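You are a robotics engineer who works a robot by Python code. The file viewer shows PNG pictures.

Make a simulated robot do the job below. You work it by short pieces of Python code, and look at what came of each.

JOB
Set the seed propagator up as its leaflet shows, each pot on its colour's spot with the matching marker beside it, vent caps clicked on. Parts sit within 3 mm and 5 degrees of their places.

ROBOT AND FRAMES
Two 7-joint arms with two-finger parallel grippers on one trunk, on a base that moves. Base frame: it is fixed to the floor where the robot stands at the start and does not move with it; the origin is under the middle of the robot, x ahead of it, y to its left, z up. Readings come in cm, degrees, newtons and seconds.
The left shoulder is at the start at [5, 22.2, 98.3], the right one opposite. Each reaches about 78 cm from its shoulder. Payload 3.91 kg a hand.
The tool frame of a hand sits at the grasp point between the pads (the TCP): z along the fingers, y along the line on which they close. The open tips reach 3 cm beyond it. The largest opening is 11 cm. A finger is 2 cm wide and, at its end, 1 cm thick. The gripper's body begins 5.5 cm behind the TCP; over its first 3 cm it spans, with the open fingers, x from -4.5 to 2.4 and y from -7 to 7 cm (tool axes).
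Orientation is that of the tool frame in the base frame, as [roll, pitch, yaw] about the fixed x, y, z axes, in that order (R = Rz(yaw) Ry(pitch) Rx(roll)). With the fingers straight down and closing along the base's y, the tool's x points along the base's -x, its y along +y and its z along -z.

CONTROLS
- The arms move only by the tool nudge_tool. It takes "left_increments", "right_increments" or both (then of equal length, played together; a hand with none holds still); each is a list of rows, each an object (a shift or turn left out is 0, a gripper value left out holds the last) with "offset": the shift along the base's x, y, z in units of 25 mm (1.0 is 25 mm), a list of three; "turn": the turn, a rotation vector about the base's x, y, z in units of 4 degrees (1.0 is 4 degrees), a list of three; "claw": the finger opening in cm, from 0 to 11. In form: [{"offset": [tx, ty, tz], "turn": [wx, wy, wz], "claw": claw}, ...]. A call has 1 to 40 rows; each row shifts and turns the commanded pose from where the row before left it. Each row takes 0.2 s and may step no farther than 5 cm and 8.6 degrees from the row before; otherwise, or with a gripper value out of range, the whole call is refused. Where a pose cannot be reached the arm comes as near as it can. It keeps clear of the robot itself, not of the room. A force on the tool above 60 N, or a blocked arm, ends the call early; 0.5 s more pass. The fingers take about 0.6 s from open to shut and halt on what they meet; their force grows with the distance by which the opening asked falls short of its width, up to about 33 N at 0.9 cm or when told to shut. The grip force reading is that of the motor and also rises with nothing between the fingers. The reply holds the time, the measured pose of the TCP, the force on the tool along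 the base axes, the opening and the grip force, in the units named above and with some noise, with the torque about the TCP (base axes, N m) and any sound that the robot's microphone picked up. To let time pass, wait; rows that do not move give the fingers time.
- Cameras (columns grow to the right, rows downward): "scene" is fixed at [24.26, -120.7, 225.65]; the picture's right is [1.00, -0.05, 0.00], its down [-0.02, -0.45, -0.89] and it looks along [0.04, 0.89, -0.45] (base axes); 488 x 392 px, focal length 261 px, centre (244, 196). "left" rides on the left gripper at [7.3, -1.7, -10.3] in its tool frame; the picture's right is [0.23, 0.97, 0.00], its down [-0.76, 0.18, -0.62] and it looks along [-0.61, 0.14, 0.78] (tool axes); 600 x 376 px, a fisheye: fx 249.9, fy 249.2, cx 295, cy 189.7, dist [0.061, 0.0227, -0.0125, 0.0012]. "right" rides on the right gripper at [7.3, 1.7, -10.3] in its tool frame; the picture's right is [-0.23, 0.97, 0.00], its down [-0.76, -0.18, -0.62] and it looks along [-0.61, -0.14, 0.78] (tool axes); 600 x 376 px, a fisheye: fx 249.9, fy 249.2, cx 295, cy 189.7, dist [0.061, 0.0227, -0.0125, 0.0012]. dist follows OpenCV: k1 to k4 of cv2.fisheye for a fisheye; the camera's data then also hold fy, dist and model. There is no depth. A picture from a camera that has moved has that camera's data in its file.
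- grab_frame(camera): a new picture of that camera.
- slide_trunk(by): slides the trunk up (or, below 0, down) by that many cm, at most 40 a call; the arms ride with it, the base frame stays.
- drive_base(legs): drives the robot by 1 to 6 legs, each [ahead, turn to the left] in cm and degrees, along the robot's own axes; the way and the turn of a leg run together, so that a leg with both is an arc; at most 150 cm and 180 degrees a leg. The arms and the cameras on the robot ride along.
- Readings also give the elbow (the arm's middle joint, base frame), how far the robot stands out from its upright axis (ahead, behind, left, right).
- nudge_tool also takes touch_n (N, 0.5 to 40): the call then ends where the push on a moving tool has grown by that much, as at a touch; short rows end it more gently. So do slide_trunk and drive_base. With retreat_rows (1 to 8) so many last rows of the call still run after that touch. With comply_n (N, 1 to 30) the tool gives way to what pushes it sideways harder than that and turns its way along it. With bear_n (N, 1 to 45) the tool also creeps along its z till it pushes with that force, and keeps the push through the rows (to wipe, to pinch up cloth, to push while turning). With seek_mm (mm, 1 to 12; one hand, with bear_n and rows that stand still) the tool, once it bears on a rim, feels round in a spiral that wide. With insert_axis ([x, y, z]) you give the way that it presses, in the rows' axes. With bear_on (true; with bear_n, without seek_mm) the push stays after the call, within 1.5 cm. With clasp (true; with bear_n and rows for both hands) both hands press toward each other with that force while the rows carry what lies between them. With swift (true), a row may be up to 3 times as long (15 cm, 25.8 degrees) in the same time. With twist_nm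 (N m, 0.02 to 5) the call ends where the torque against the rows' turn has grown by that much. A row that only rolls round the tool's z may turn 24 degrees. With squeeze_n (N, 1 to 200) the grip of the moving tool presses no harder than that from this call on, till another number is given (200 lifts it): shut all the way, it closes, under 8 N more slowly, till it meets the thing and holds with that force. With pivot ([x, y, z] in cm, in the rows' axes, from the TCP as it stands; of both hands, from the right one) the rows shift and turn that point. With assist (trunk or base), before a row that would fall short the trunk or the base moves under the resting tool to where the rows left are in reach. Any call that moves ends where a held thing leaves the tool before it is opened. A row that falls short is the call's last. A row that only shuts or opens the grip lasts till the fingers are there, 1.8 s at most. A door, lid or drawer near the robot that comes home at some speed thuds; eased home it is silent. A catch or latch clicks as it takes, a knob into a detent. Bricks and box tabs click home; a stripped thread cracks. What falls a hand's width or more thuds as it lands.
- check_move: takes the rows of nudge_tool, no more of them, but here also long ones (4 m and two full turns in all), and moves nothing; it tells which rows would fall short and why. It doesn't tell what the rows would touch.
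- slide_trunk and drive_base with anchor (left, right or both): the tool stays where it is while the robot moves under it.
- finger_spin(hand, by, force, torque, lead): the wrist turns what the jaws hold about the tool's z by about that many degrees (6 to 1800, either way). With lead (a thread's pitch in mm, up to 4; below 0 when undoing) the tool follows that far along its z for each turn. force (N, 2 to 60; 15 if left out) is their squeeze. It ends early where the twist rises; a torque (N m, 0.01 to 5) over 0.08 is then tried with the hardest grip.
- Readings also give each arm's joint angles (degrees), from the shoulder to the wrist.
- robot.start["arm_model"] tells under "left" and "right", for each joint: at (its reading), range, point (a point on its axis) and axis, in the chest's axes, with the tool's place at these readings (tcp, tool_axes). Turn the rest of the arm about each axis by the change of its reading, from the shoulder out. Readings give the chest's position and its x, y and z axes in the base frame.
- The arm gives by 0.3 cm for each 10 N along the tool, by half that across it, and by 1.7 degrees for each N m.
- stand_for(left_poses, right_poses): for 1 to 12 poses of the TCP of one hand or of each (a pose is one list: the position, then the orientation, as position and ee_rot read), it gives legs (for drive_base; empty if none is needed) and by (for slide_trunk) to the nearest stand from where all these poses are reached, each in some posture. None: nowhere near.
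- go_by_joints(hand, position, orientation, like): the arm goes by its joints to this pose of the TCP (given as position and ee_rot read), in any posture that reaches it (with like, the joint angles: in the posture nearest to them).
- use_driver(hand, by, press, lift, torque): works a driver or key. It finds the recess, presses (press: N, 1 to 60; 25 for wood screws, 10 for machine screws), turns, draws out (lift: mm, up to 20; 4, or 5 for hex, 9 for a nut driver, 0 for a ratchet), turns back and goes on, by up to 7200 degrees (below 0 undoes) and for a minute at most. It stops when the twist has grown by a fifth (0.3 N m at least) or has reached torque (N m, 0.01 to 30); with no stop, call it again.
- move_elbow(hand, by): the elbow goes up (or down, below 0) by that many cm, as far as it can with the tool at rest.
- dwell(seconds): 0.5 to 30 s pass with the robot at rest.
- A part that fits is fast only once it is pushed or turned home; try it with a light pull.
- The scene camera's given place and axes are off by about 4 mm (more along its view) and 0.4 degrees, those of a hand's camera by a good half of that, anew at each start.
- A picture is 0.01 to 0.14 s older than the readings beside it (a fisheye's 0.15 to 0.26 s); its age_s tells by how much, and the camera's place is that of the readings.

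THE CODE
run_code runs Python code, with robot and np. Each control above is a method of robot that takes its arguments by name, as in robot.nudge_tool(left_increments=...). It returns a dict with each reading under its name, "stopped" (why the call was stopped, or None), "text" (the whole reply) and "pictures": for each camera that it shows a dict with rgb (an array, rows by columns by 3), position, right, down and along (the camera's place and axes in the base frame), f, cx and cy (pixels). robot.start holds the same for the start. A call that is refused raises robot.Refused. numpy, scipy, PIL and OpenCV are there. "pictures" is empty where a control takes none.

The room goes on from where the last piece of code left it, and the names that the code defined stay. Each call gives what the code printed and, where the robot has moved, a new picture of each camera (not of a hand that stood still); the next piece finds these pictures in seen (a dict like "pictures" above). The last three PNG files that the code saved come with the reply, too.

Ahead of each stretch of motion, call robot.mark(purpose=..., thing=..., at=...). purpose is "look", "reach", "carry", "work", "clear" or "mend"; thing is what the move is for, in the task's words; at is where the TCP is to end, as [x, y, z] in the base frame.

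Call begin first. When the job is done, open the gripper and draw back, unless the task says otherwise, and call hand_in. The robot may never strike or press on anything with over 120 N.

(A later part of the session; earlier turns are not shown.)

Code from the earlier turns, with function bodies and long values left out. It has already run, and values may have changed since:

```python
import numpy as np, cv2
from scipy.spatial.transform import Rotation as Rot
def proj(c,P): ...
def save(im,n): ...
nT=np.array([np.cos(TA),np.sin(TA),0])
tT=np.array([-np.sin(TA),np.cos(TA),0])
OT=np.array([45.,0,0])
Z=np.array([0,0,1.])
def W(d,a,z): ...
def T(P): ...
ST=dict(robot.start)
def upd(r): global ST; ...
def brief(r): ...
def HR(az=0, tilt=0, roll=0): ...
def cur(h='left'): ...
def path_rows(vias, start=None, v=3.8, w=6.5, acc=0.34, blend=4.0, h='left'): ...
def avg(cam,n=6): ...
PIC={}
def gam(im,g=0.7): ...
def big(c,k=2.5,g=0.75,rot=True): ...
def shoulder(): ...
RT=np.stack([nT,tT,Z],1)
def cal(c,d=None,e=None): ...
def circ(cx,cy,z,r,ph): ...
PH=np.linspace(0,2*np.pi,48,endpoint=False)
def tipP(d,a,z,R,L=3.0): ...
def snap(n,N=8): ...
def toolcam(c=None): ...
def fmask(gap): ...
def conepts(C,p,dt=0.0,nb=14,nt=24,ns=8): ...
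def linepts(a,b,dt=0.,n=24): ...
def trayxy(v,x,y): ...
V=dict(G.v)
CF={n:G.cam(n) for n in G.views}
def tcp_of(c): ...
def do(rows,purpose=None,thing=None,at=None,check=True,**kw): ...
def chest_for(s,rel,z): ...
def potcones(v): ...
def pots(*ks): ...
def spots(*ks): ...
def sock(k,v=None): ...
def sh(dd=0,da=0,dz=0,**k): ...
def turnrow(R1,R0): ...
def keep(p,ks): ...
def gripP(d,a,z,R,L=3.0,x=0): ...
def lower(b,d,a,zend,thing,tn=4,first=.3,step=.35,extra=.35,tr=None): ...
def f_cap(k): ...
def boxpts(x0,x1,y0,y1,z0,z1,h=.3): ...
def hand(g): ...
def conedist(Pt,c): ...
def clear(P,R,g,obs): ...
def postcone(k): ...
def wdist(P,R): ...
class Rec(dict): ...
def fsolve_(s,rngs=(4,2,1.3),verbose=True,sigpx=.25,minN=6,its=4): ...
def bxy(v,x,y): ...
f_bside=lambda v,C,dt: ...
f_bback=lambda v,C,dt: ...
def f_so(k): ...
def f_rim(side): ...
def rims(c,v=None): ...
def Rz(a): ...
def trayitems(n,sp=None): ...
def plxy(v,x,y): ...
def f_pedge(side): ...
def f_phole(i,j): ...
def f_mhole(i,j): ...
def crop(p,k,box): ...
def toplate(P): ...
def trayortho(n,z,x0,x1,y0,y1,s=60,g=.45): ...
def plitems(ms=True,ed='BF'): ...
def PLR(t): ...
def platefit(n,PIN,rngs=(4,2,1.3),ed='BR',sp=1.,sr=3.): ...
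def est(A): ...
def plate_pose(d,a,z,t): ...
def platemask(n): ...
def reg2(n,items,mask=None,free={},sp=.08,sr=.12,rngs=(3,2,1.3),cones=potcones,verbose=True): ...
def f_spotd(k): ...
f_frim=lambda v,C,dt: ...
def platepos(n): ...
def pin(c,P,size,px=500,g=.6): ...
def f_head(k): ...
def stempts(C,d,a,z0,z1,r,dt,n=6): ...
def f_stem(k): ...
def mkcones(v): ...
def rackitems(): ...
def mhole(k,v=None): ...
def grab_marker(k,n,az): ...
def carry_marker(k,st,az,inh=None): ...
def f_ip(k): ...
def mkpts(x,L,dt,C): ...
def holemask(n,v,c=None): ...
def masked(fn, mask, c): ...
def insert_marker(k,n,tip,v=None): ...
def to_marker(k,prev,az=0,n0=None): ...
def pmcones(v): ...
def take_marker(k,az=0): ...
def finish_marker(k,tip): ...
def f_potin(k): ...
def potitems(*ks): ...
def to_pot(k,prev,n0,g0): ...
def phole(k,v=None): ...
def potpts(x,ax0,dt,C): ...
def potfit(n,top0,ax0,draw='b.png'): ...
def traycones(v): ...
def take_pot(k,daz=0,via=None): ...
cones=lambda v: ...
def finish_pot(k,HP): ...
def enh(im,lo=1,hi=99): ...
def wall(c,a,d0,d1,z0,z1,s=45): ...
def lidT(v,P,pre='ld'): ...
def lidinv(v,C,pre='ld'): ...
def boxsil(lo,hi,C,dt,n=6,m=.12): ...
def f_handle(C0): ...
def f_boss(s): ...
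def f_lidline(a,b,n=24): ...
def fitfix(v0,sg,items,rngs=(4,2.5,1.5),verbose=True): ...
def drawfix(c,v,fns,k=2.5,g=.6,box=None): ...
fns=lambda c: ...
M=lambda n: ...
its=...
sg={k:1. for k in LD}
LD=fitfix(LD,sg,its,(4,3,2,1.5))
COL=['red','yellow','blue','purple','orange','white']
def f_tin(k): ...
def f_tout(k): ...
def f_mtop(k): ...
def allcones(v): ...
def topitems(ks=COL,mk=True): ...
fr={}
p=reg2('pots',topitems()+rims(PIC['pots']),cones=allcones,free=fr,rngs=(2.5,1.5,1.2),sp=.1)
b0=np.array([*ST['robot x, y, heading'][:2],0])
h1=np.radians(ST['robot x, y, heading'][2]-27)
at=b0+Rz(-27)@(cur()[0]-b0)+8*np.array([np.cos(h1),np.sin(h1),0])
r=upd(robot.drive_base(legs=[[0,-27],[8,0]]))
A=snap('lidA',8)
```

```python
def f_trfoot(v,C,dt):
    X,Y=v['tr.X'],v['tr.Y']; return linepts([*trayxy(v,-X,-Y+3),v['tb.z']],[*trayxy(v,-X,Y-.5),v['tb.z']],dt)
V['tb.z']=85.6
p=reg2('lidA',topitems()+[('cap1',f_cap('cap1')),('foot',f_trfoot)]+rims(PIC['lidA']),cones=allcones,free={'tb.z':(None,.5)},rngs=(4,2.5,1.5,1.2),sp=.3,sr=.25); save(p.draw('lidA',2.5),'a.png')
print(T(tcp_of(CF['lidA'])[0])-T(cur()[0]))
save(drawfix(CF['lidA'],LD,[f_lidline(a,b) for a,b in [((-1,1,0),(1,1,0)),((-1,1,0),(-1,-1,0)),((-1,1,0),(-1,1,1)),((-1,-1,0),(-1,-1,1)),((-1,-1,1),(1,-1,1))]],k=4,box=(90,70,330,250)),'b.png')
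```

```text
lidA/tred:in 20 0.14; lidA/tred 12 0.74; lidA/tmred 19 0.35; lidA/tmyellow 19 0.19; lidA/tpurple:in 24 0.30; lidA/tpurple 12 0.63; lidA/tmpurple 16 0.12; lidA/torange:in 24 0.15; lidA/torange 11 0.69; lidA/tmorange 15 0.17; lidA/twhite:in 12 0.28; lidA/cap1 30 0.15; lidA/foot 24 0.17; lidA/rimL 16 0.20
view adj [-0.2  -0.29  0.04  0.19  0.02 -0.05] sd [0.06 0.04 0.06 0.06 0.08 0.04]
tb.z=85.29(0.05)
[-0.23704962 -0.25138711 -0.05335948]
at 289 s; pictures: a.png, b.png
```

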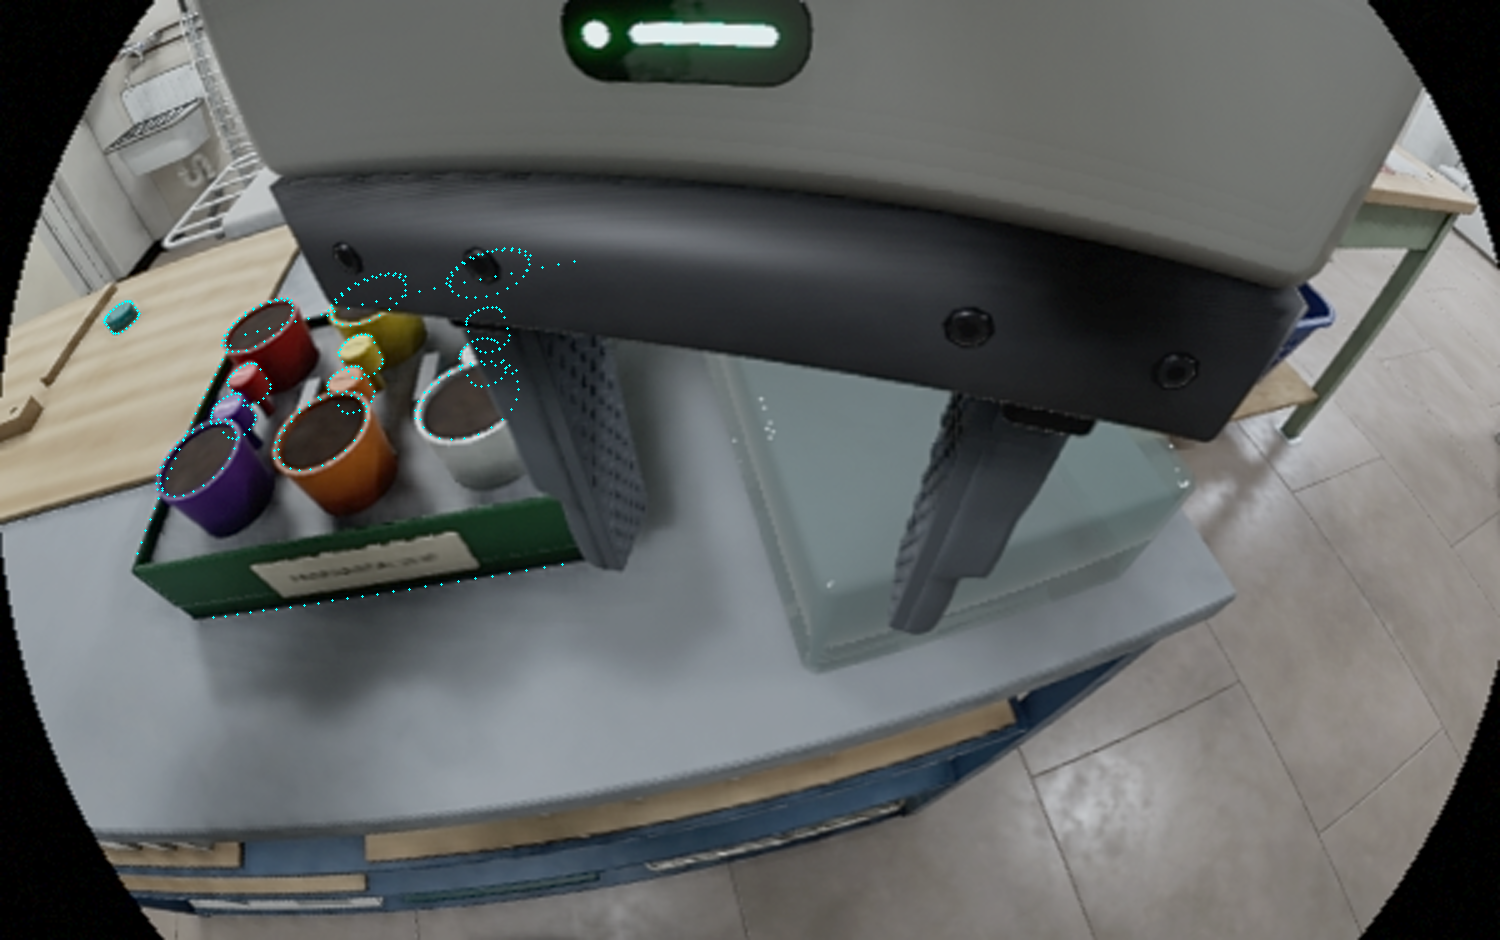

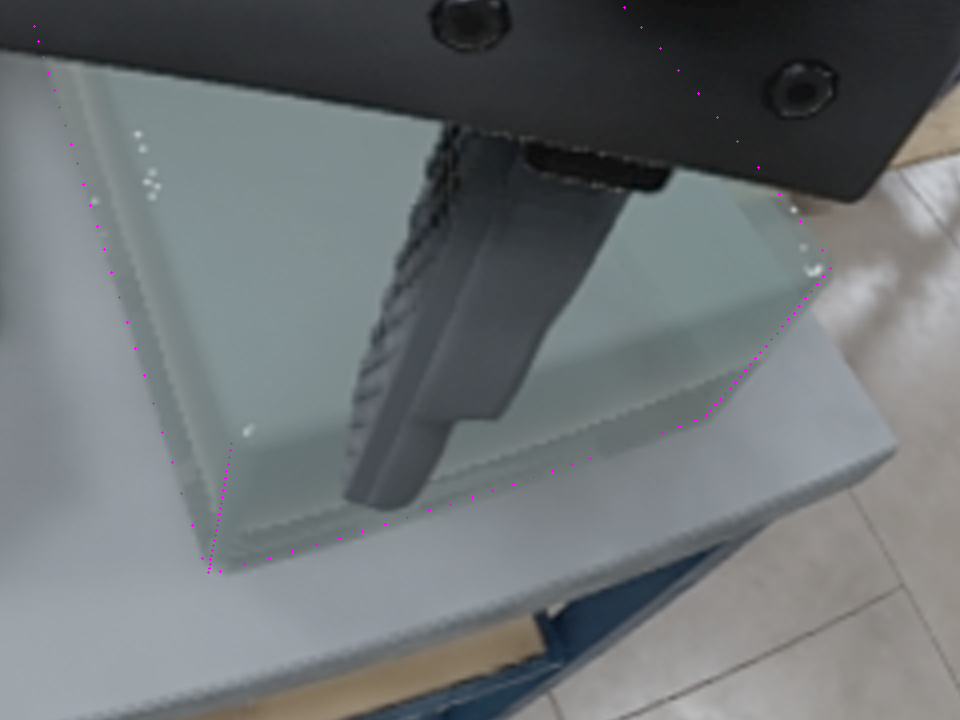

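```python
st=tcp_of(CF['lidA']); R=HR(LD['ld.t'],0); Ph=tipP(LD['ld.d'],LD['ld.a'],98.3,R)
rows=path_rows([(Ph+2.2*Z-1.5*nT+1.0*tT,R,4.2),(Ph,R)],start=st,blend=2.5,v=3.2)+[{},{}]
r=do(rows,'reach','lid',Ph)
A=snap('lidB',10); save(big(A,2.5,.6),'a.png')
```

```text
t 291.1 stop None | T [ 18.15 -29.41 101.44] rot [-179.8, 0.1, -171.4] F [0.3, 0.5, -0.2] gap 4.21 0.1 | q [92.9, 52.4, -92.6, 55.6, 91.6, -90.5, 93.7] elb [ 18.  -0. 120.]
at 291 s; pictures: scene, left, a.png
```

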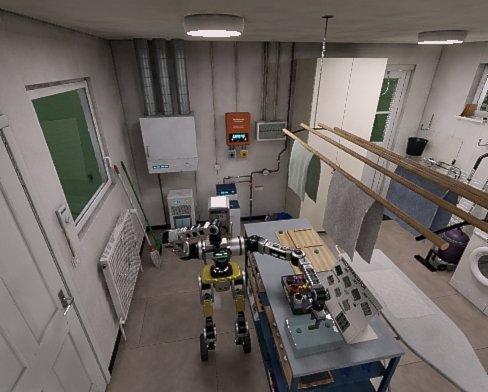

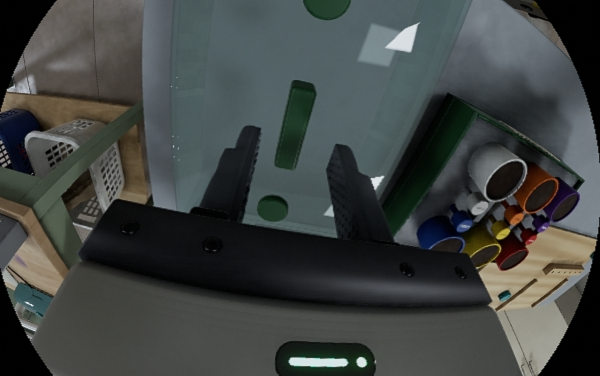

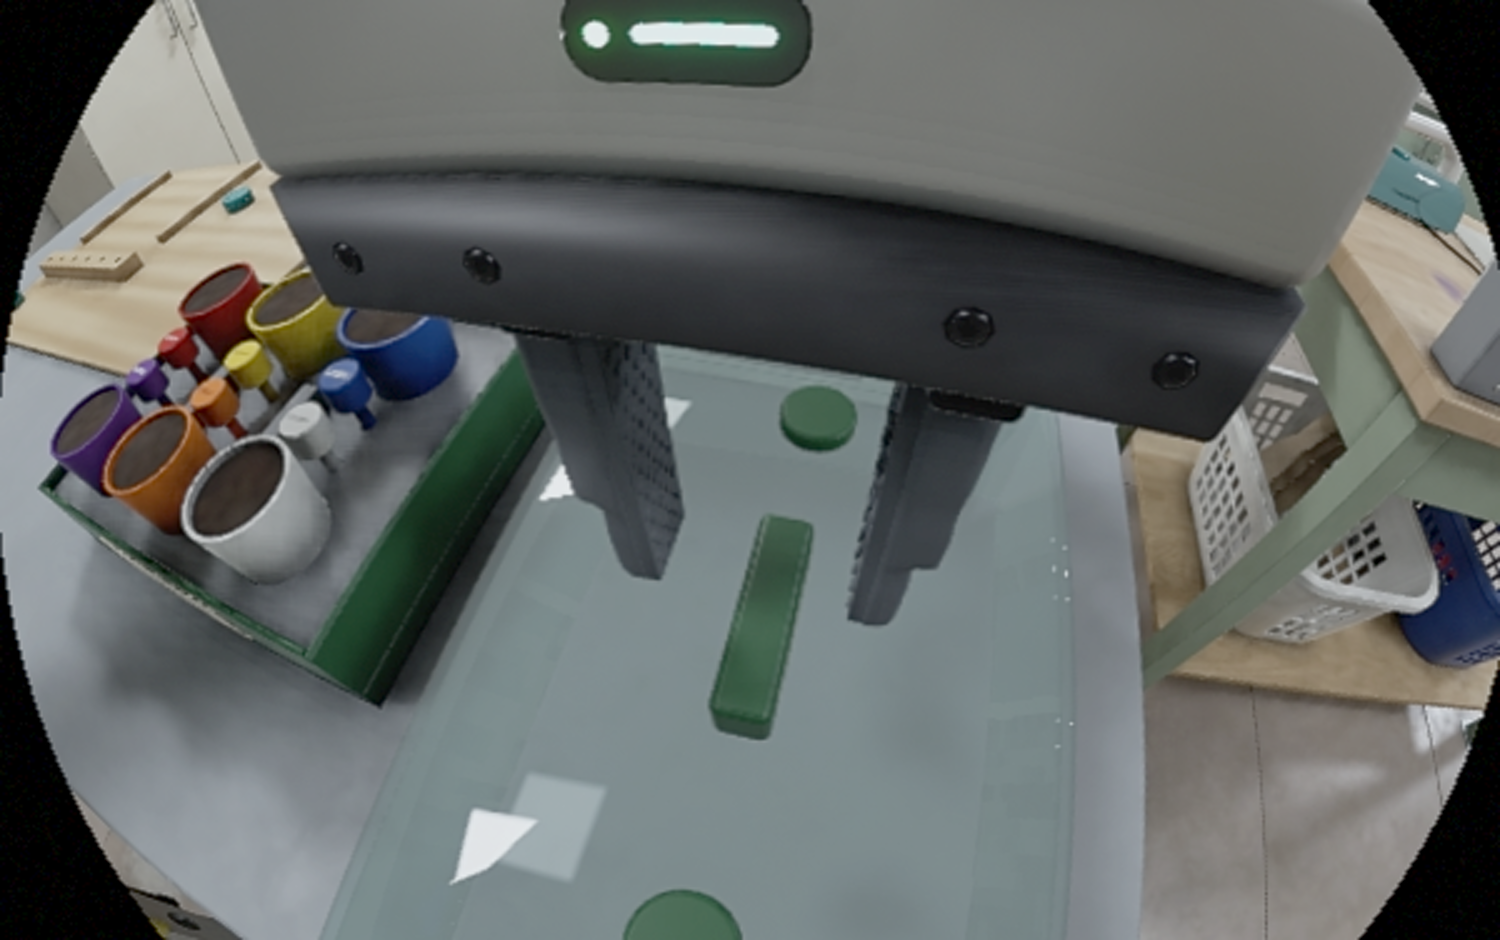

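```python
p=reg2('lidB',topitems()+[('cap1',f_cap('cap1'))],cones=allcones,rngs=(4,2.5,1.5,1.2),sp=.3,sr=.2)
print(T(tcp_of(CF['lidB'])[0])-T(cur()[0]))
c=CF['lidB']; m=M('lidB'); cA=CF['lidA']; mA=M('lidA')
its2=[i for i in its if not i[2].endswith(('/R','/near'))]+[(c,m,'B/h',f_handle(lidinv(LD,c['position'])),6),(c,m,'B/b+',f_boss(1),6),(c,m,'B/b-',f_boss(-1),6),
 (c,m,'B/R',f_lidline((-.6,-1,.975),(.9,-1,.975)),1.5),(c,m,'B/L',f_lidline((-.6,1,.975),(.5,1,.975)),1.5),
 (cA,mA,'A/foot',f_lidline((-.95,1,0),(.5,1,0)),1.5),(cA,mA,'A/near',f_lidline((-1,-.9,0),(-1,.9,0)),1.5),(cA,mA,'A/vert',f_lidline((-1,-1,.05),(-1,-1,.85),10),1.5)]
LD=fitfix(LD,sg,its2,(3,2,1.5))
save(drawfix(c,LD,fns(c)),'a.png')
# lid pose from this picture alone, shape fixed
L1=fitfix(LD,{'ld.d':.5,'ld.a':.5,'ld.t':2,'ld.z':.3},[i for i in its2 if i[2] in('B/h','B/b+','B/b-')],(2,1.5))
```

```text
lidB/tred:in 21 0.24; lidB/tred 14 0.77; lidB/tmred 23 0.15; lidB/tyellow:in 12 0.84; lidB/tyellow 9 0.49; lidB/tmyellow 23 0.18; lidB/tblue:in 8 0.79; lidB/tmblue 23 0.30; lidB/tpurple:in 23 0.13; lidB/tpurple 14 0.79; lidB/tmpurple 22 0.37; lidB/torange:in 22 0.19; lidB/torange 11 0.44; lidB/tmorange 22 0.22; lidB/twhite:in 23 0.12; lidB/twhite 12 0.40; lidB/tmwhite 20 0.16; lidB/cap1 24 0.21
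view adj [ 0.09 -0.21 -0.11  0.24 -0.11  0.04] sd [0.03 0.04 0.05 0.05 0.07 0.04]

[-0.03549781 -0.32616221 -0.16975215]
lid0/h 36 0.32; lid0/b+ 28 0.42; lid0/b- 28 0.30; lid0/foot 18 1.21; lid0/far 19 0.35; mwhite3/h 5 0.40; mwhite3/b+ 26 0.46; mwhite3/foot 15 0.31; mwhite3/vert 9 0.41; mwhite3/far 20 0.47; pwhite3/h 20 0.22; pwhite3/b+ 28 0.47; pwhite3/foot 17 0.23; pwhite3/vert 5 0.19; pwhite3/far 16 0.80; pblue3/h 14 0.42; pblue3/b+ 28 0.28; pblue3/foot 12 0.36; pblue3/vert 10 0.32; pblue3/far 22 0.25; pblue4/b+ 25 0.29; pblue4/foot 13 1.15; pblue4/vert 9 0.39; pblue4/far 10 0.17; mblue3/b+ 28 0.21; mblue3/foot 12 1.23; mblue3/vert 9 0.07; mblue3/far 21 0.26; tray1/b+ 19 0.29; tray1/foot 15 0.17; tray1/vert 7 1.15; tray1/far 21 0.22; porange3/b+ 17 0.65; porange3/foot 18 0.21; porange3/vert 8 1.06; porange3/far 18 0.21; leaf2/b+ 16 0.28; leaf2/far 22 0.14; pwhite4/b+ 27 0.38; pwhite4/foot 18 0.17; pwhite4/far 17 0.11; B/h 25 0.16; B/b+ 20 0.63; B/b- 7 0.36; B/R 19 0.12; B/L 18 0.12; A/foot 23 0.23; A/near 6 1.85
ld.d=17.91(0.01), ld.a=-29.84(0.01), ld.t=1.08(0.04), ld.z=85.48(0.02), ld.H=8.88(0.02), ld.X=13.33(0.01), ld.Y=9.31(0.01), ld.hx=2.95(0.01), ld.hy=0.67(0.01), ld.hh=2.00(0.03), ld.bx=8.52(0.01), ld.br=1.38(0.01), ld.bh=0.62(0.01)
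B/h 35 1.09; B/b+ 19 0.13; B/b- 15 0.08
ld.d=17.94(0.01), ld.a=-29.93(0.01), ld.t=1.22(0.06), ld.z=85.51(0.03)
at 291 s; pictures: a.png
```

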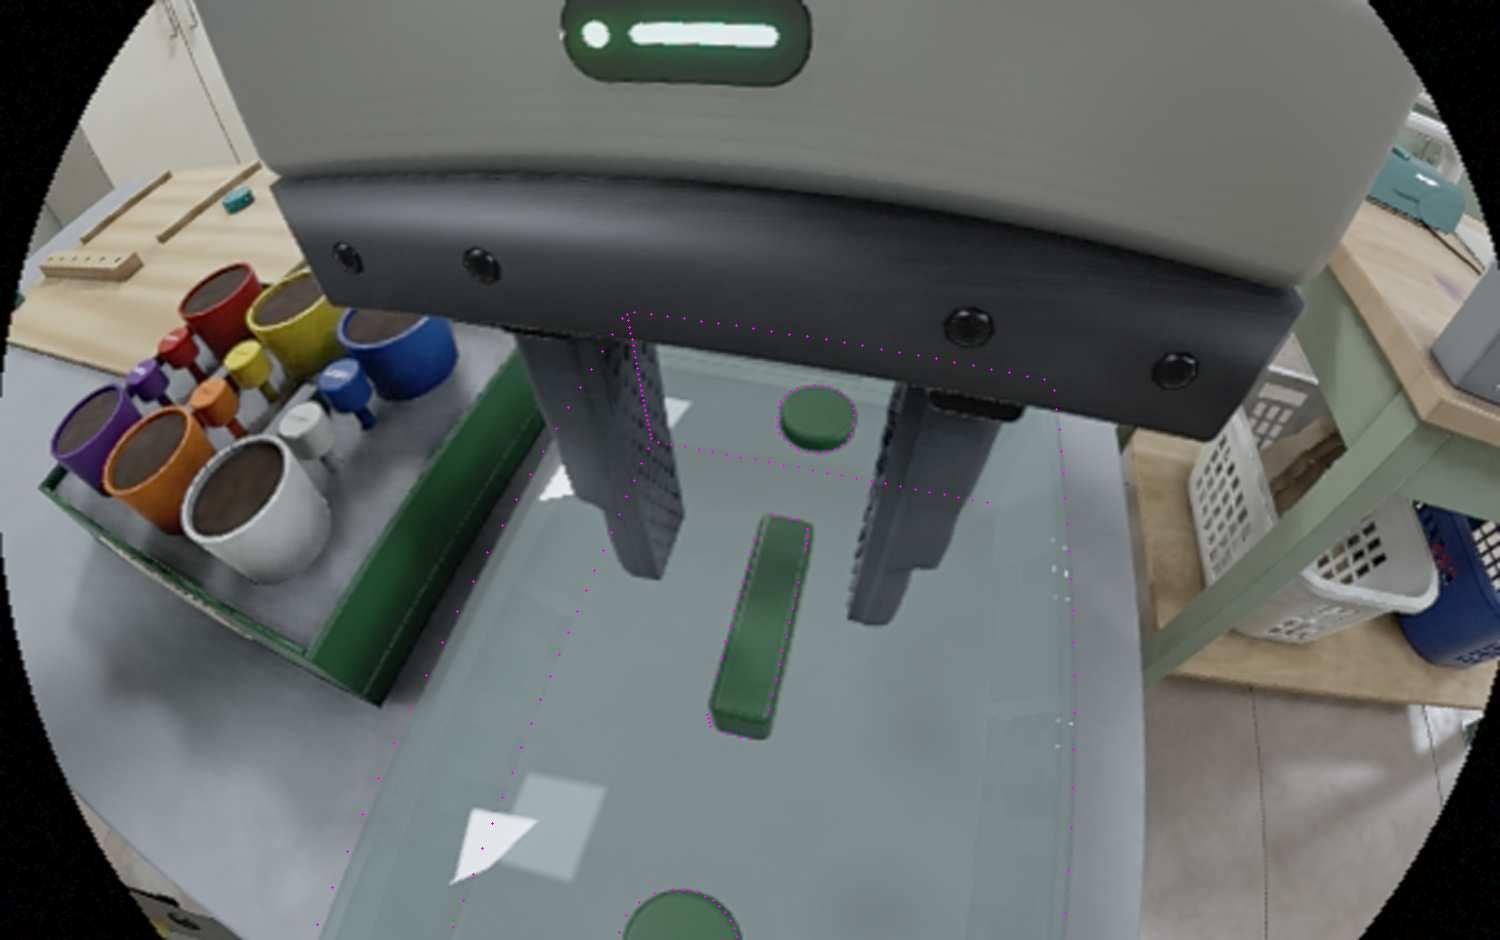

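```python
LD.update(L1); LD['ld.hy']=.8; LD['ld.hx']=3.0; LD['ld.br']=1.36
st=tcp_of(CF['lidB']); R=HR(LD['ld.t'],0); Pg=tipP(LD['ld.d'],LD['ld.a'],LD['ld.z']+LD['ld.H']+.33,R)
rows=path_rows([(Pg+1.8*Z,R,3.0),(Pg,R)],start=st,v=1.8,w=5,acc=.5,blend=1)+[{},{'claw':0.0},{}]
r=do(rows,'reach','lid',Pg,squeeze_n=30)
A=snap('lidC',10); save(big(A,2.5,.6),'a.png')
```

```text
t 293.0 stop None | T [ 17.91 -29.69  97.8 ] rot [-179.9, 0.1, -171.4] F [-0.2, -0.5, -0.3] gap 1.55 33.3 | q [88.5, 51.6, -92.3, 54.7, 91.2, -86.4, 93.6] elb [ 17.  -1. 118.]
at 293 s; pictures: scene, left, a.png
```

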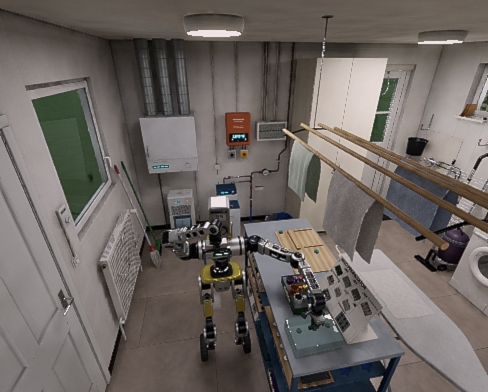

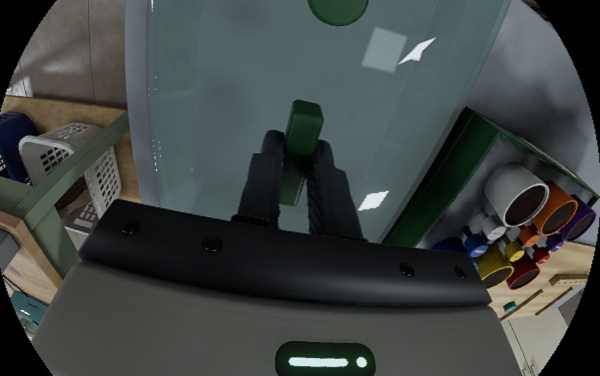

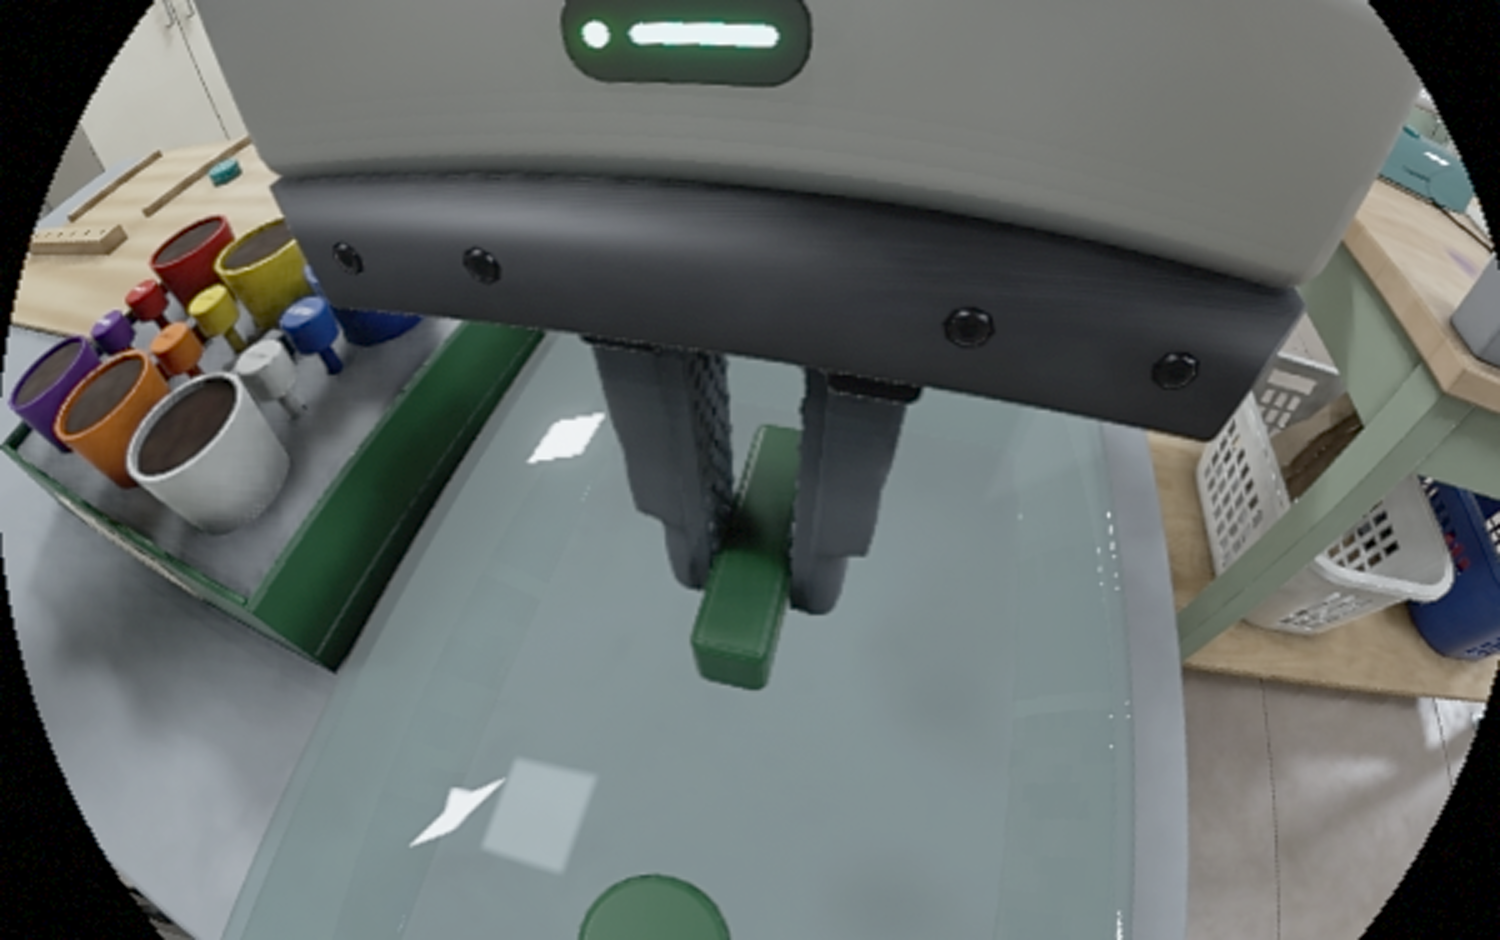

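```python
p=reg2('lidC',topitems(mk=True)+[('cap1',f_cap('cap1'))],cones=allcones,rngs=(4,2.5,1.5,1.2),sp=.3,sr=.15,verbose=False)
print(T(tcp_of(CF['lidC'])[0])-T(cur()[0]))
c=CF['lidC']; m=M('lidC')
def f_hend(v,C,dt):  # the handle's near end: foot edge and two upright edges
    a,b,H,h=-v['ld.hx'],v['ld.hy'],v['ld.H'],v['ld.hh']; L=lambda p,q,n:linepts(lidT(v,p)[0],lidT(v,q)[0],dt,n)
    return np.vstack([L([a,-.5,H],[a,.5,H],8),L([a+.05,b-.05,H+.3],[a+.05,b-.05,H+1.6],5),L([a+.05,-b+.05,H+.3],[a+.05,-b+.05,H+1.6],5),L([-a-.05,-.4,H+h-.05],[-a-.05,.5,H+h-.05],6)])
def f_bnear(v,C,dt):
    p=lidT(v,[-v['ld.bx'],0,v['ld.H']+v['ld.bh']])[0]; return circ(*p,v['ld.br'],np.radians(v['ld.t'])+np.linspace(-1.7,1.7,24)+dt)
itC=[(c,m,'h',f_hend,5),(c,m,'b-',f_boss(-1),6),(c,m,'R',f_lidline((-.6,-1,.975),(.5,-1,.975)),1.5),(c,m,'L',f_lidline((-.6,1,.975),(.5,1,.975)),1.5)]
L2=fitfix(LD,{'ld.d':.3,'ld.a':.3,'ld.t':1,'ld.z':.15,'ld.Y':.1},itC,(3,2,1.5))
save(drawfix(c,L2,[i[3] for i in itC]),'a.png')
st=tcp_of(c); Lo=W(L2['ld.d'],L2['ld.a'],L2['ld.z']); LR=Rz(L2['ld.t'])@RT
LIN=(st[1].T@(Lo-st[0]),st[1].T@LR); print(np.round(LIN[0],2),np.round(LIN[1],4))
```

```text
view adj [ 0.14 -0.28 -0.23  0.17 -0.02  0.1 ] sd [0.03 0.05 0.04 0.05 0.07 0.04]

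[ 0.00212632 -0.32400227 -0.14351335]
h 18 0.64; b- 14 0.04; R 15 0.28; L 22 0.06
ld.d=17.96(0.01), ld.a=-30.03(0.01), ld.t=1.24(0.08), ld.z=85.52(0.04), ld.Y=9.37(0.03)
[-0.04 -0.02 12.13] [[-1.     -0.0017 -0.0013]
 [-0.0017  1.      0.    ]
 [ 0.0013  0.     -1.    ]]
at 293 s; pictures: a.png
```

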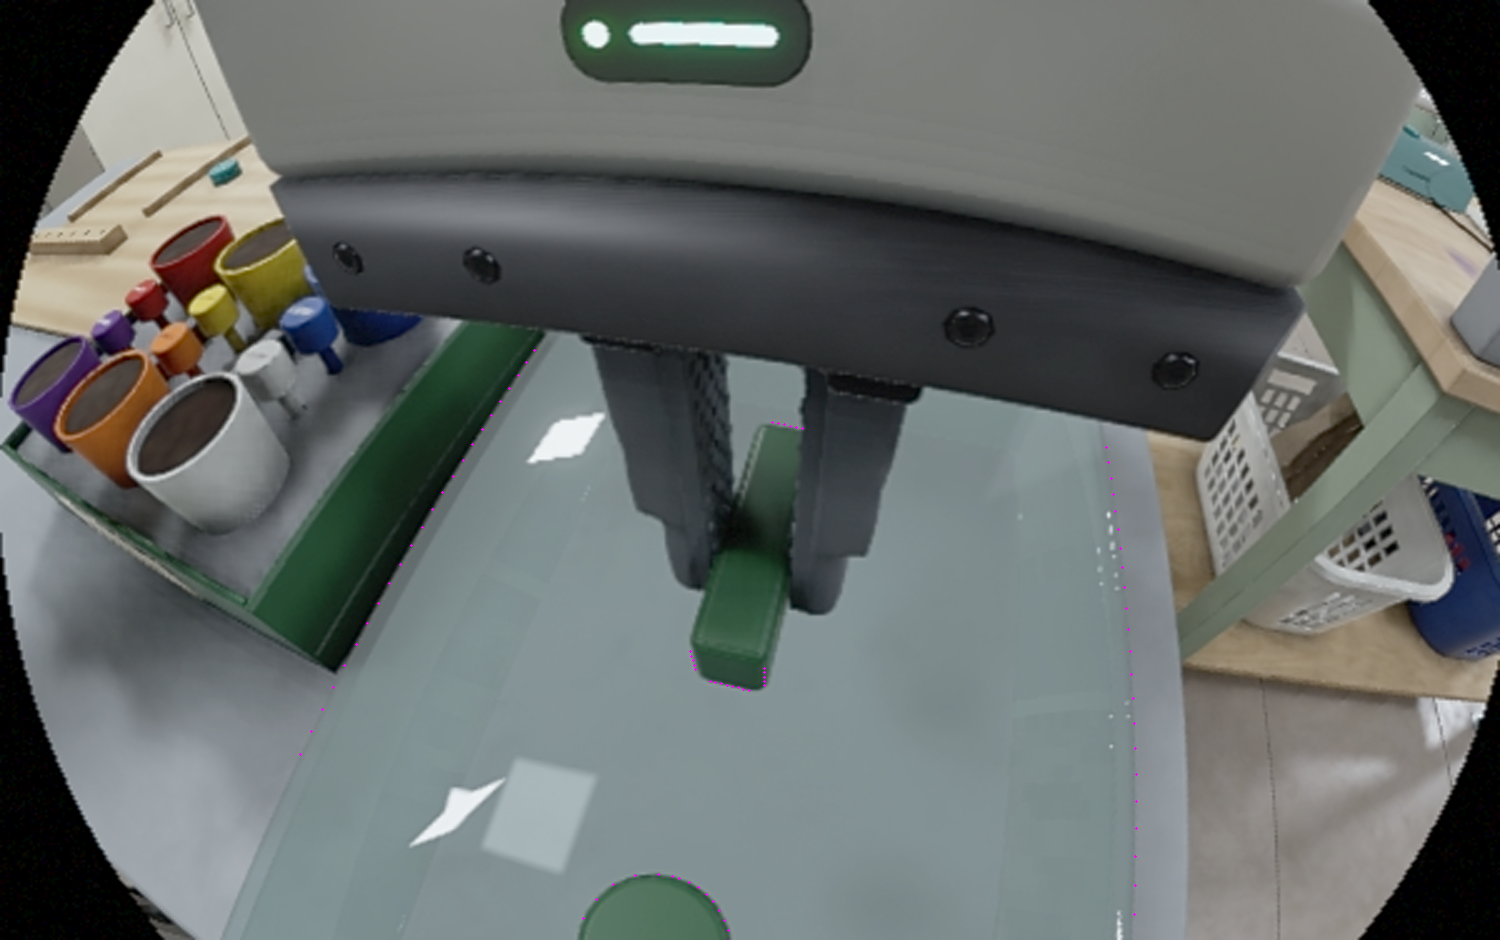

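```python
def lidpose(d,a,z,t,LI=None):
    LI=LI or LIN; R=Rz(t)@RT@LI[1].T; return (W(d,a,z)-R@LI[0],R)
tt=V['tr.t']-90; off=np.array([-.05,-.05])
vi=[lidpose(17.96,-29.8,93.3,1.24),lidpose(18.7,-24.5,97,-10),lidpose(22.9,-.8,97.2,tt+2),lidpose(V['tr.d'],V['tr.a'],95.3,tt)]
rows=path_rows(vi,start=st,v=2.6,w=5.5,acc=.25,blend=3)+[{},{}]
u=np.linspace(-1,1,15); rim=np.array([[s*13.4,9.4*x,0] for s in(1,-1) for x in u]+[[13.4*x,s*9.4,0] for s in(1,-1) for x in u])
P,R=st; obs=allcones(V); out=[]
for r_ in rows[:-2]:
    P=P+np.array(r_['offset'])*2.5; R=Rot.from_rotvec(np.radians(np.array(r_['turn'])*4)).as_matrix()@R
    Q=((rim@LIN[1].T+LIN[0])@R.T+P-OT)@RT
    dp=min(conedist(Q,o) for o in obs.values()); dt_=np.linalg.norm(np.maximum(np.abs(Q-[23.33,.4,88.5])-[10.2,14.1,3.05],0),axis=1).min()
    out.append((round(float(dp),1),round(float(dt_),1),round(float((36.8+(Q[:,2]-85.5)*.5-Q[:,0]).min()),1)))
print(len(rows),out)
if min(o[0] for o in out[:-5])>1.5 and min(o[1] for o in out)>2.5:
    r=do(rows,'carry','lid',vi[-1][0]); A=snap('lidD',10); save(big(A,2.5,.6),'a.png')
```

```text
27 [(10.2, 6.6, 5.4), (10.1, 6.6, 5.9), (10.1, 6.6, 6.7), (10.0, 6.5, 7.8), (9.2, 6.0, 8.9), (8.1, 5.4, 9.3), (6.1, 4.9, 9.0), (4.4, 5.3, 8.5), (3.0, 5.5, 7.8), (2.7, 5.5, 7.1), (2.7, 5.5, 6.6), (2.7, 5.5, 6.2), (2.7, 5.5, 6.0), (2.7, 5.5, 5.9), (2.7, 5.6, 6.0), (2.8, 5.6, 6.2), (2.8, 5.6, 6.5), (2.7, 5.6, 7.0), (2.7, 5.6, 7.6), (2.7, 5.6, 8.3), (2.7, 5.6, 9.2), (2.6, 5.6, 9.9), (2.0, 4.8, 9.7), (1.4, 4.0, 8.9), (1.3, 3.7, 8.7)]
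t 298.9 stop None | T [ 23.43   0.78 107.52] rot [-180.0, -0.3, 95.8] F [-0.1, -0.1, -2.3] gap 1.55 33.3 | q [98.2, 111.7, -81.0, 115.5, 94.5, -106.4, 1.9] elb [ 23.  28. 118.]
at 299 s; pictures: scene, left, a.png
```

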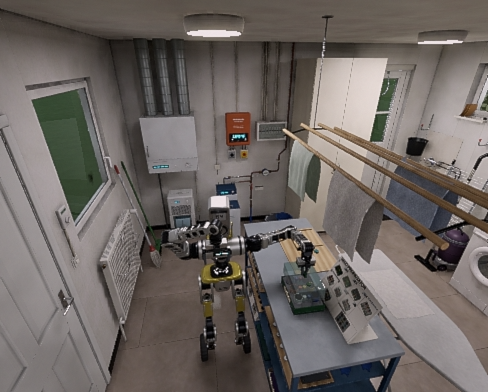

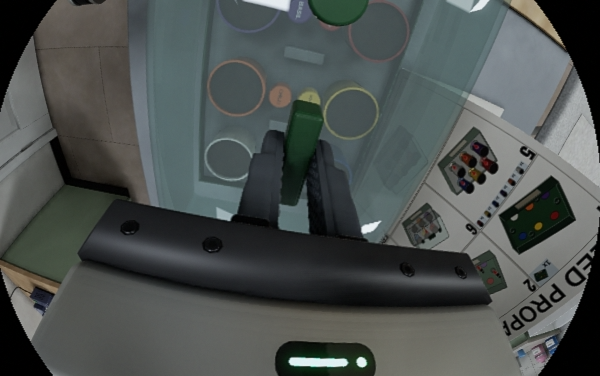

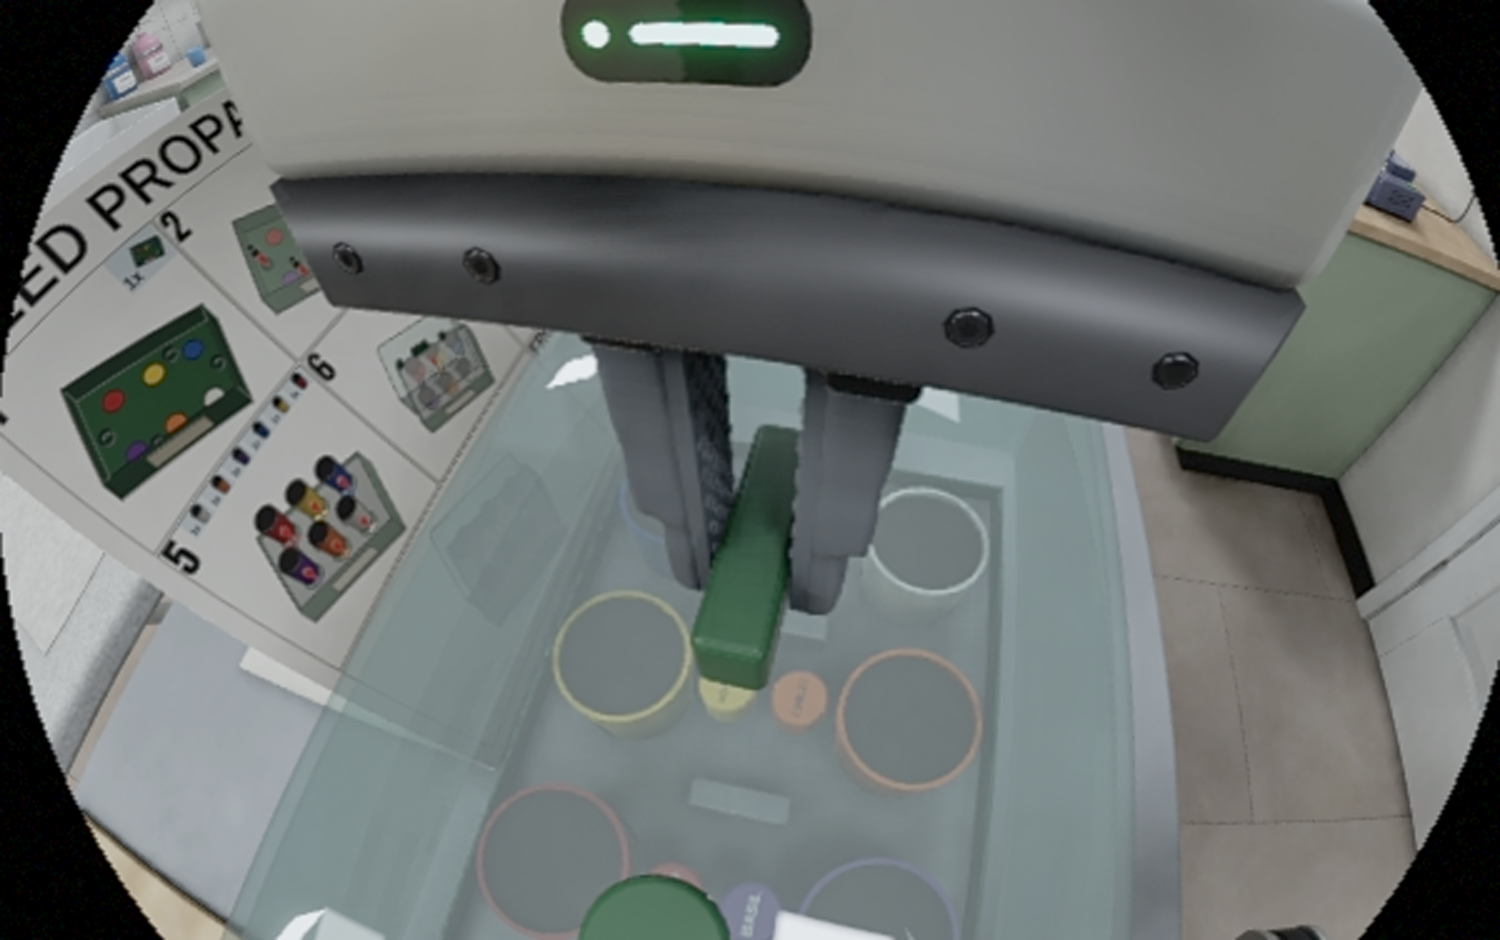

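```python
def lidmask(n):
    m=fmask(PIC[n]['gap']+.1); tc=cal(toolcam()); tl=lambda P:np.array(P,float)@LIN[1].T+LIN[0]; H=LD['ld.H']
    B=tl([[x,y,z] for x in(-3.15,3.15) for y in(-.95,.95) for z in(H,H+2.1)]); cv2.fillConvexPoly(m,cv2.convexHull(np.round(proj(tc,B)).astype(np.int32)),0)
    B=tl([[-8.52+1.55*np.cos(t),1.55*np.sin(t),z] for t in PH for z in(H,H+.7)]); cv2.fillConvexPoly(m,cv2.convexHull(np.round(proj(tc,B)).astype(np.int32)),0)
    w=(PIC[n]['rgb'].min(-1)>200).astype(np.uint8); m[cv2.dilate(w,np.ones((7,7),np.uint8))>0]=0
    return m
def f_tfull(k): return lambda v,C,dt: circ(v['t'+k+'.d'],v['t'+k+'.a'],v['t'+k+'.z'],v['t.r'],PH[::2]+dt)
def lidreg(n):
    items=[(a,b,dict(thr=2.)) for a,b in topitems()]
    p=reg2(n,items,mask=lidmask(n),cones=allcones,free={'t.r':(None,.05),'t.ri':(None,.05)},rngs=(3,2,1.3,1.2),sp=.3,sr=.12); save(p.draw(n,2.5),'a.png')
    st=tcp_of(CF[n]); print('reg-read',np.round(T(st[0])-T(est(PIC[n])[0]),2))
    o=T(st[0]+st[1]@LIN[0]); Rl=RT.T@st[1]@LIN[1]; print('lid foot',np.round(o,2),'rpy',np.round(Rot.from_matrix(Rl).as_euler('xyz',degrees=True),2),'tray',np.round([V['tr.d'],V['tr.a'],V['tr.t']-90],2)); return st
def lidinhand(n):
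    c=dict(CF['lidC']); c['rgb']=PIC[n]['rgb']; c.pop('_f',None); m=M(n)
    return fitfix(L2,{'ld.d':.3,'ld.a':.3,'ld.t':1,'ld.z':.15},[(c,m,i[2],i[3],i[4]) for i in itC],(2,1.5))
st=lidreg('lidD'); _=lidinhand('lidD')
RC=avg('right',8); save(cv2.resize(gam(RC['rgb'][0:200,400:600],.6),None,fx=5,fy=5,interpolation=cv2.INTER_CUBIC),'b.png')
```

```text
lidD/tred:in 20 0.09; lidD/tred 14 0.26; lidD/tyellow:in 21 0.67; lidD/tyellow 14 0.51; lidD/tmyellow 9 0.40; lidD/tpurple:in 11 0.38; lidD/tmpurple 13 0.15; lidD/torange:in 24 0.07; lidD/torange 14 0.12; lidD/tmorange 17 0.22; lidD/twhite:in 16 0.15; lidD/twhite 10 0.13
view adj [-0.01  0.06 -0.05  0.01  0.02  0.1 ] sd [0.05 0.04 0.02 0.09 0.1  0.05]
t.r=2.55(0.01), t.ri=2.53(0.01)
reg-read [-0.01 -0.04 -0.12]
lid foot [23.38  0.62 95.2 ] rpy [-3.000e-02  2.000e-01 -9.166e+01] tray [ 23.33   0.4  -91.3 ]
h 18 0.26; b- 14 0.10; R 19 0.11; L 14 0.36
ld.d=17.96(0.01), ld.a=-30.03(0.01), ld.t=1.28(0.08), ld.z=85.52(0.01)
at 299 s; pictures: a.png, b.png
```

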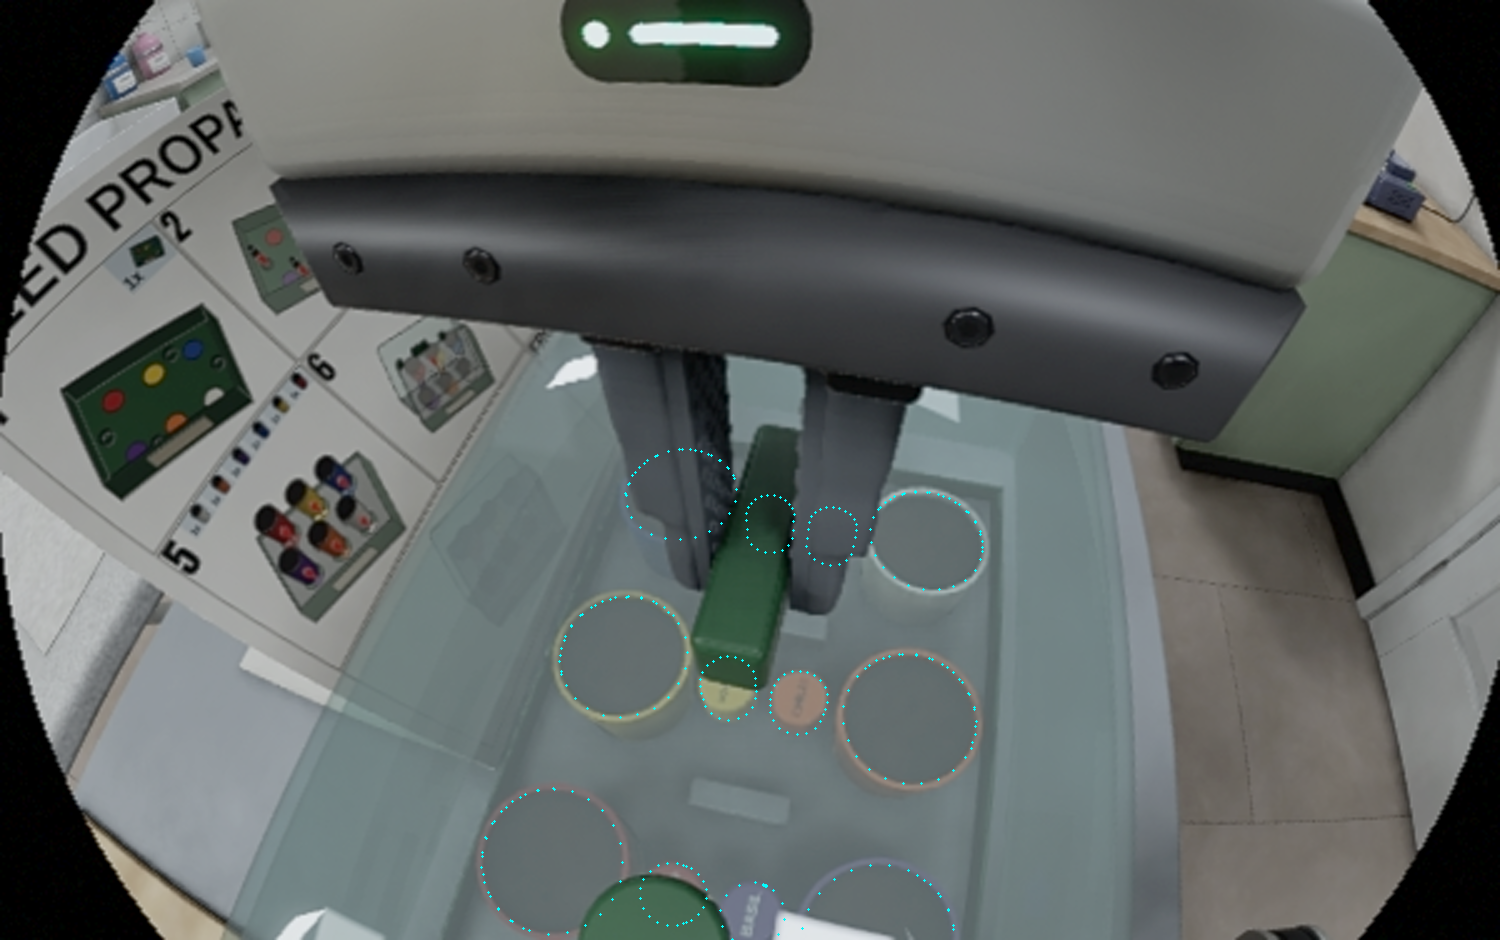

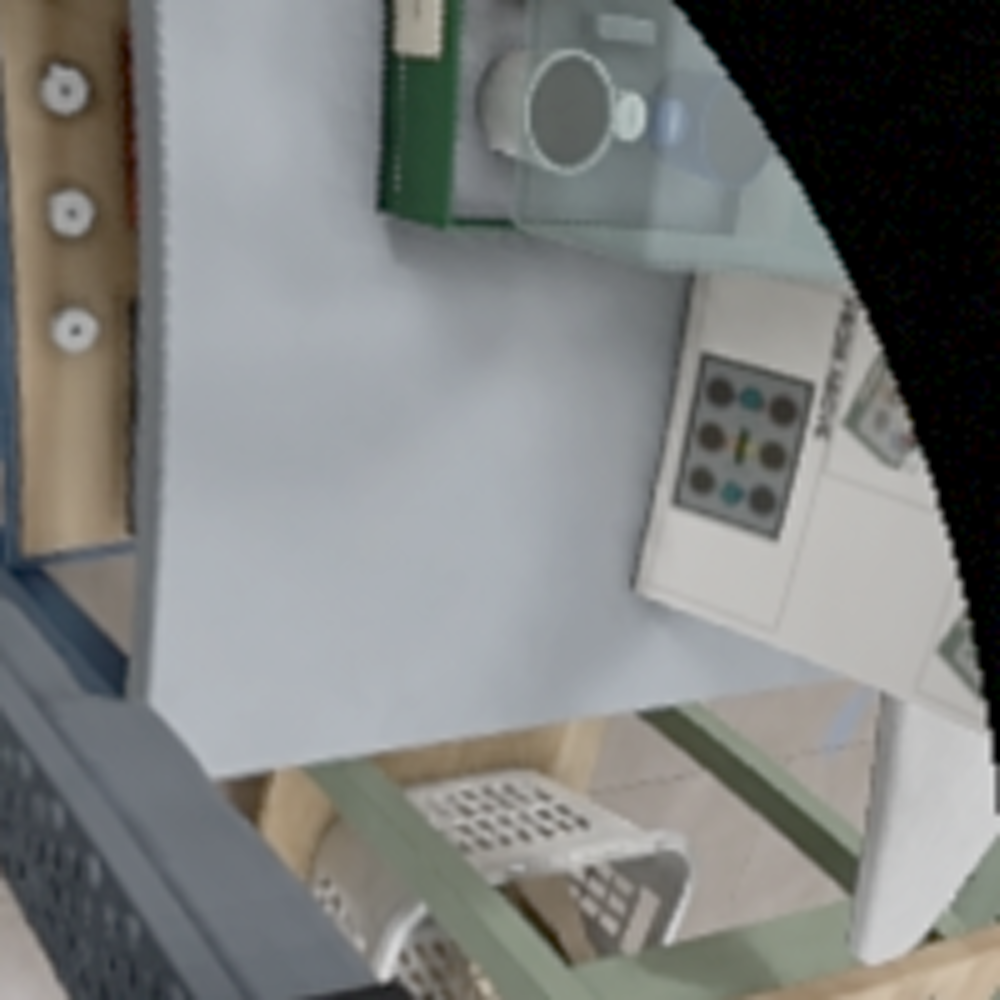

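```python
tt=-91.22; tg=lidpose(23.34,.38,94.9,tt); tg2=lidpose(23.34,.36,92.15,tt)
rows=path_rows([tg,tg2],start=st,v=.8,w=2,acc=.7,blend=.3)+[{},{}]
r=do(rows,'carry','lid',tg2[0],touch_n=4); A=snap('lidE',10); st=lidreg('lidE'); _=lidinhand('lidE')
RC=avg('right',8); save(cv2.resize(gam(RC['rgb'][0:100,450:570],.6),None,fx=8,fy=8,interpolation=cv2.INTER_CUBIC),'b.png')
```

```text
t 301.1 stop None | T [ 23.39   0.46 104.52] rot [-180.0, -0.1, 96.3] F [-0.4, -0.8, -3.9] gap 1.55 33.3 | q [91.0, 113.0, -82.3, 116.5, 93.6, -98.1, 1.9] elb [ 23.  29. 120.]
lidE/tred:in 19 0.10; lidE/tred 12 0.39; lidE/tyellow:in 21 0.64; lidE/tyellow 8 0.71; lidE/tpurple:in 9 0.39; lidE/tmpurple 13 0.99; lidE/torange:in 24 0.12; lidE/torange 14 0.11; lidE/tmorange 15 0.24; lidE/twhite:in 16 0.24; lidE/twhite 10 0.19
view adj [-0.01 -0.06 -0.13  0.03 -0.05  0.16] sd [0.04 0.03 0.02 0.08 0.1  0.04]
t.r=2.76(0.01), t.ri=2.53(0.01)
reg-read [-0.   -0.04 -0.19]
lid foot [23.37  0.44 92.14] rpy [ 3.000e-02  3.000e-01 -9.115e+01] tray [ 23.33   0.4  -91.3 ]
h 17 0.79; b- 14 0.09; R 20 0.09; L 21 0.08
ld.d=17.97(0.01), ld.a=-30.03(0.01), ld.t=1.27(0.07), ld.z=85.52(0.01)
at 301 s; pictures: scene, left, a.png, b.png
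```

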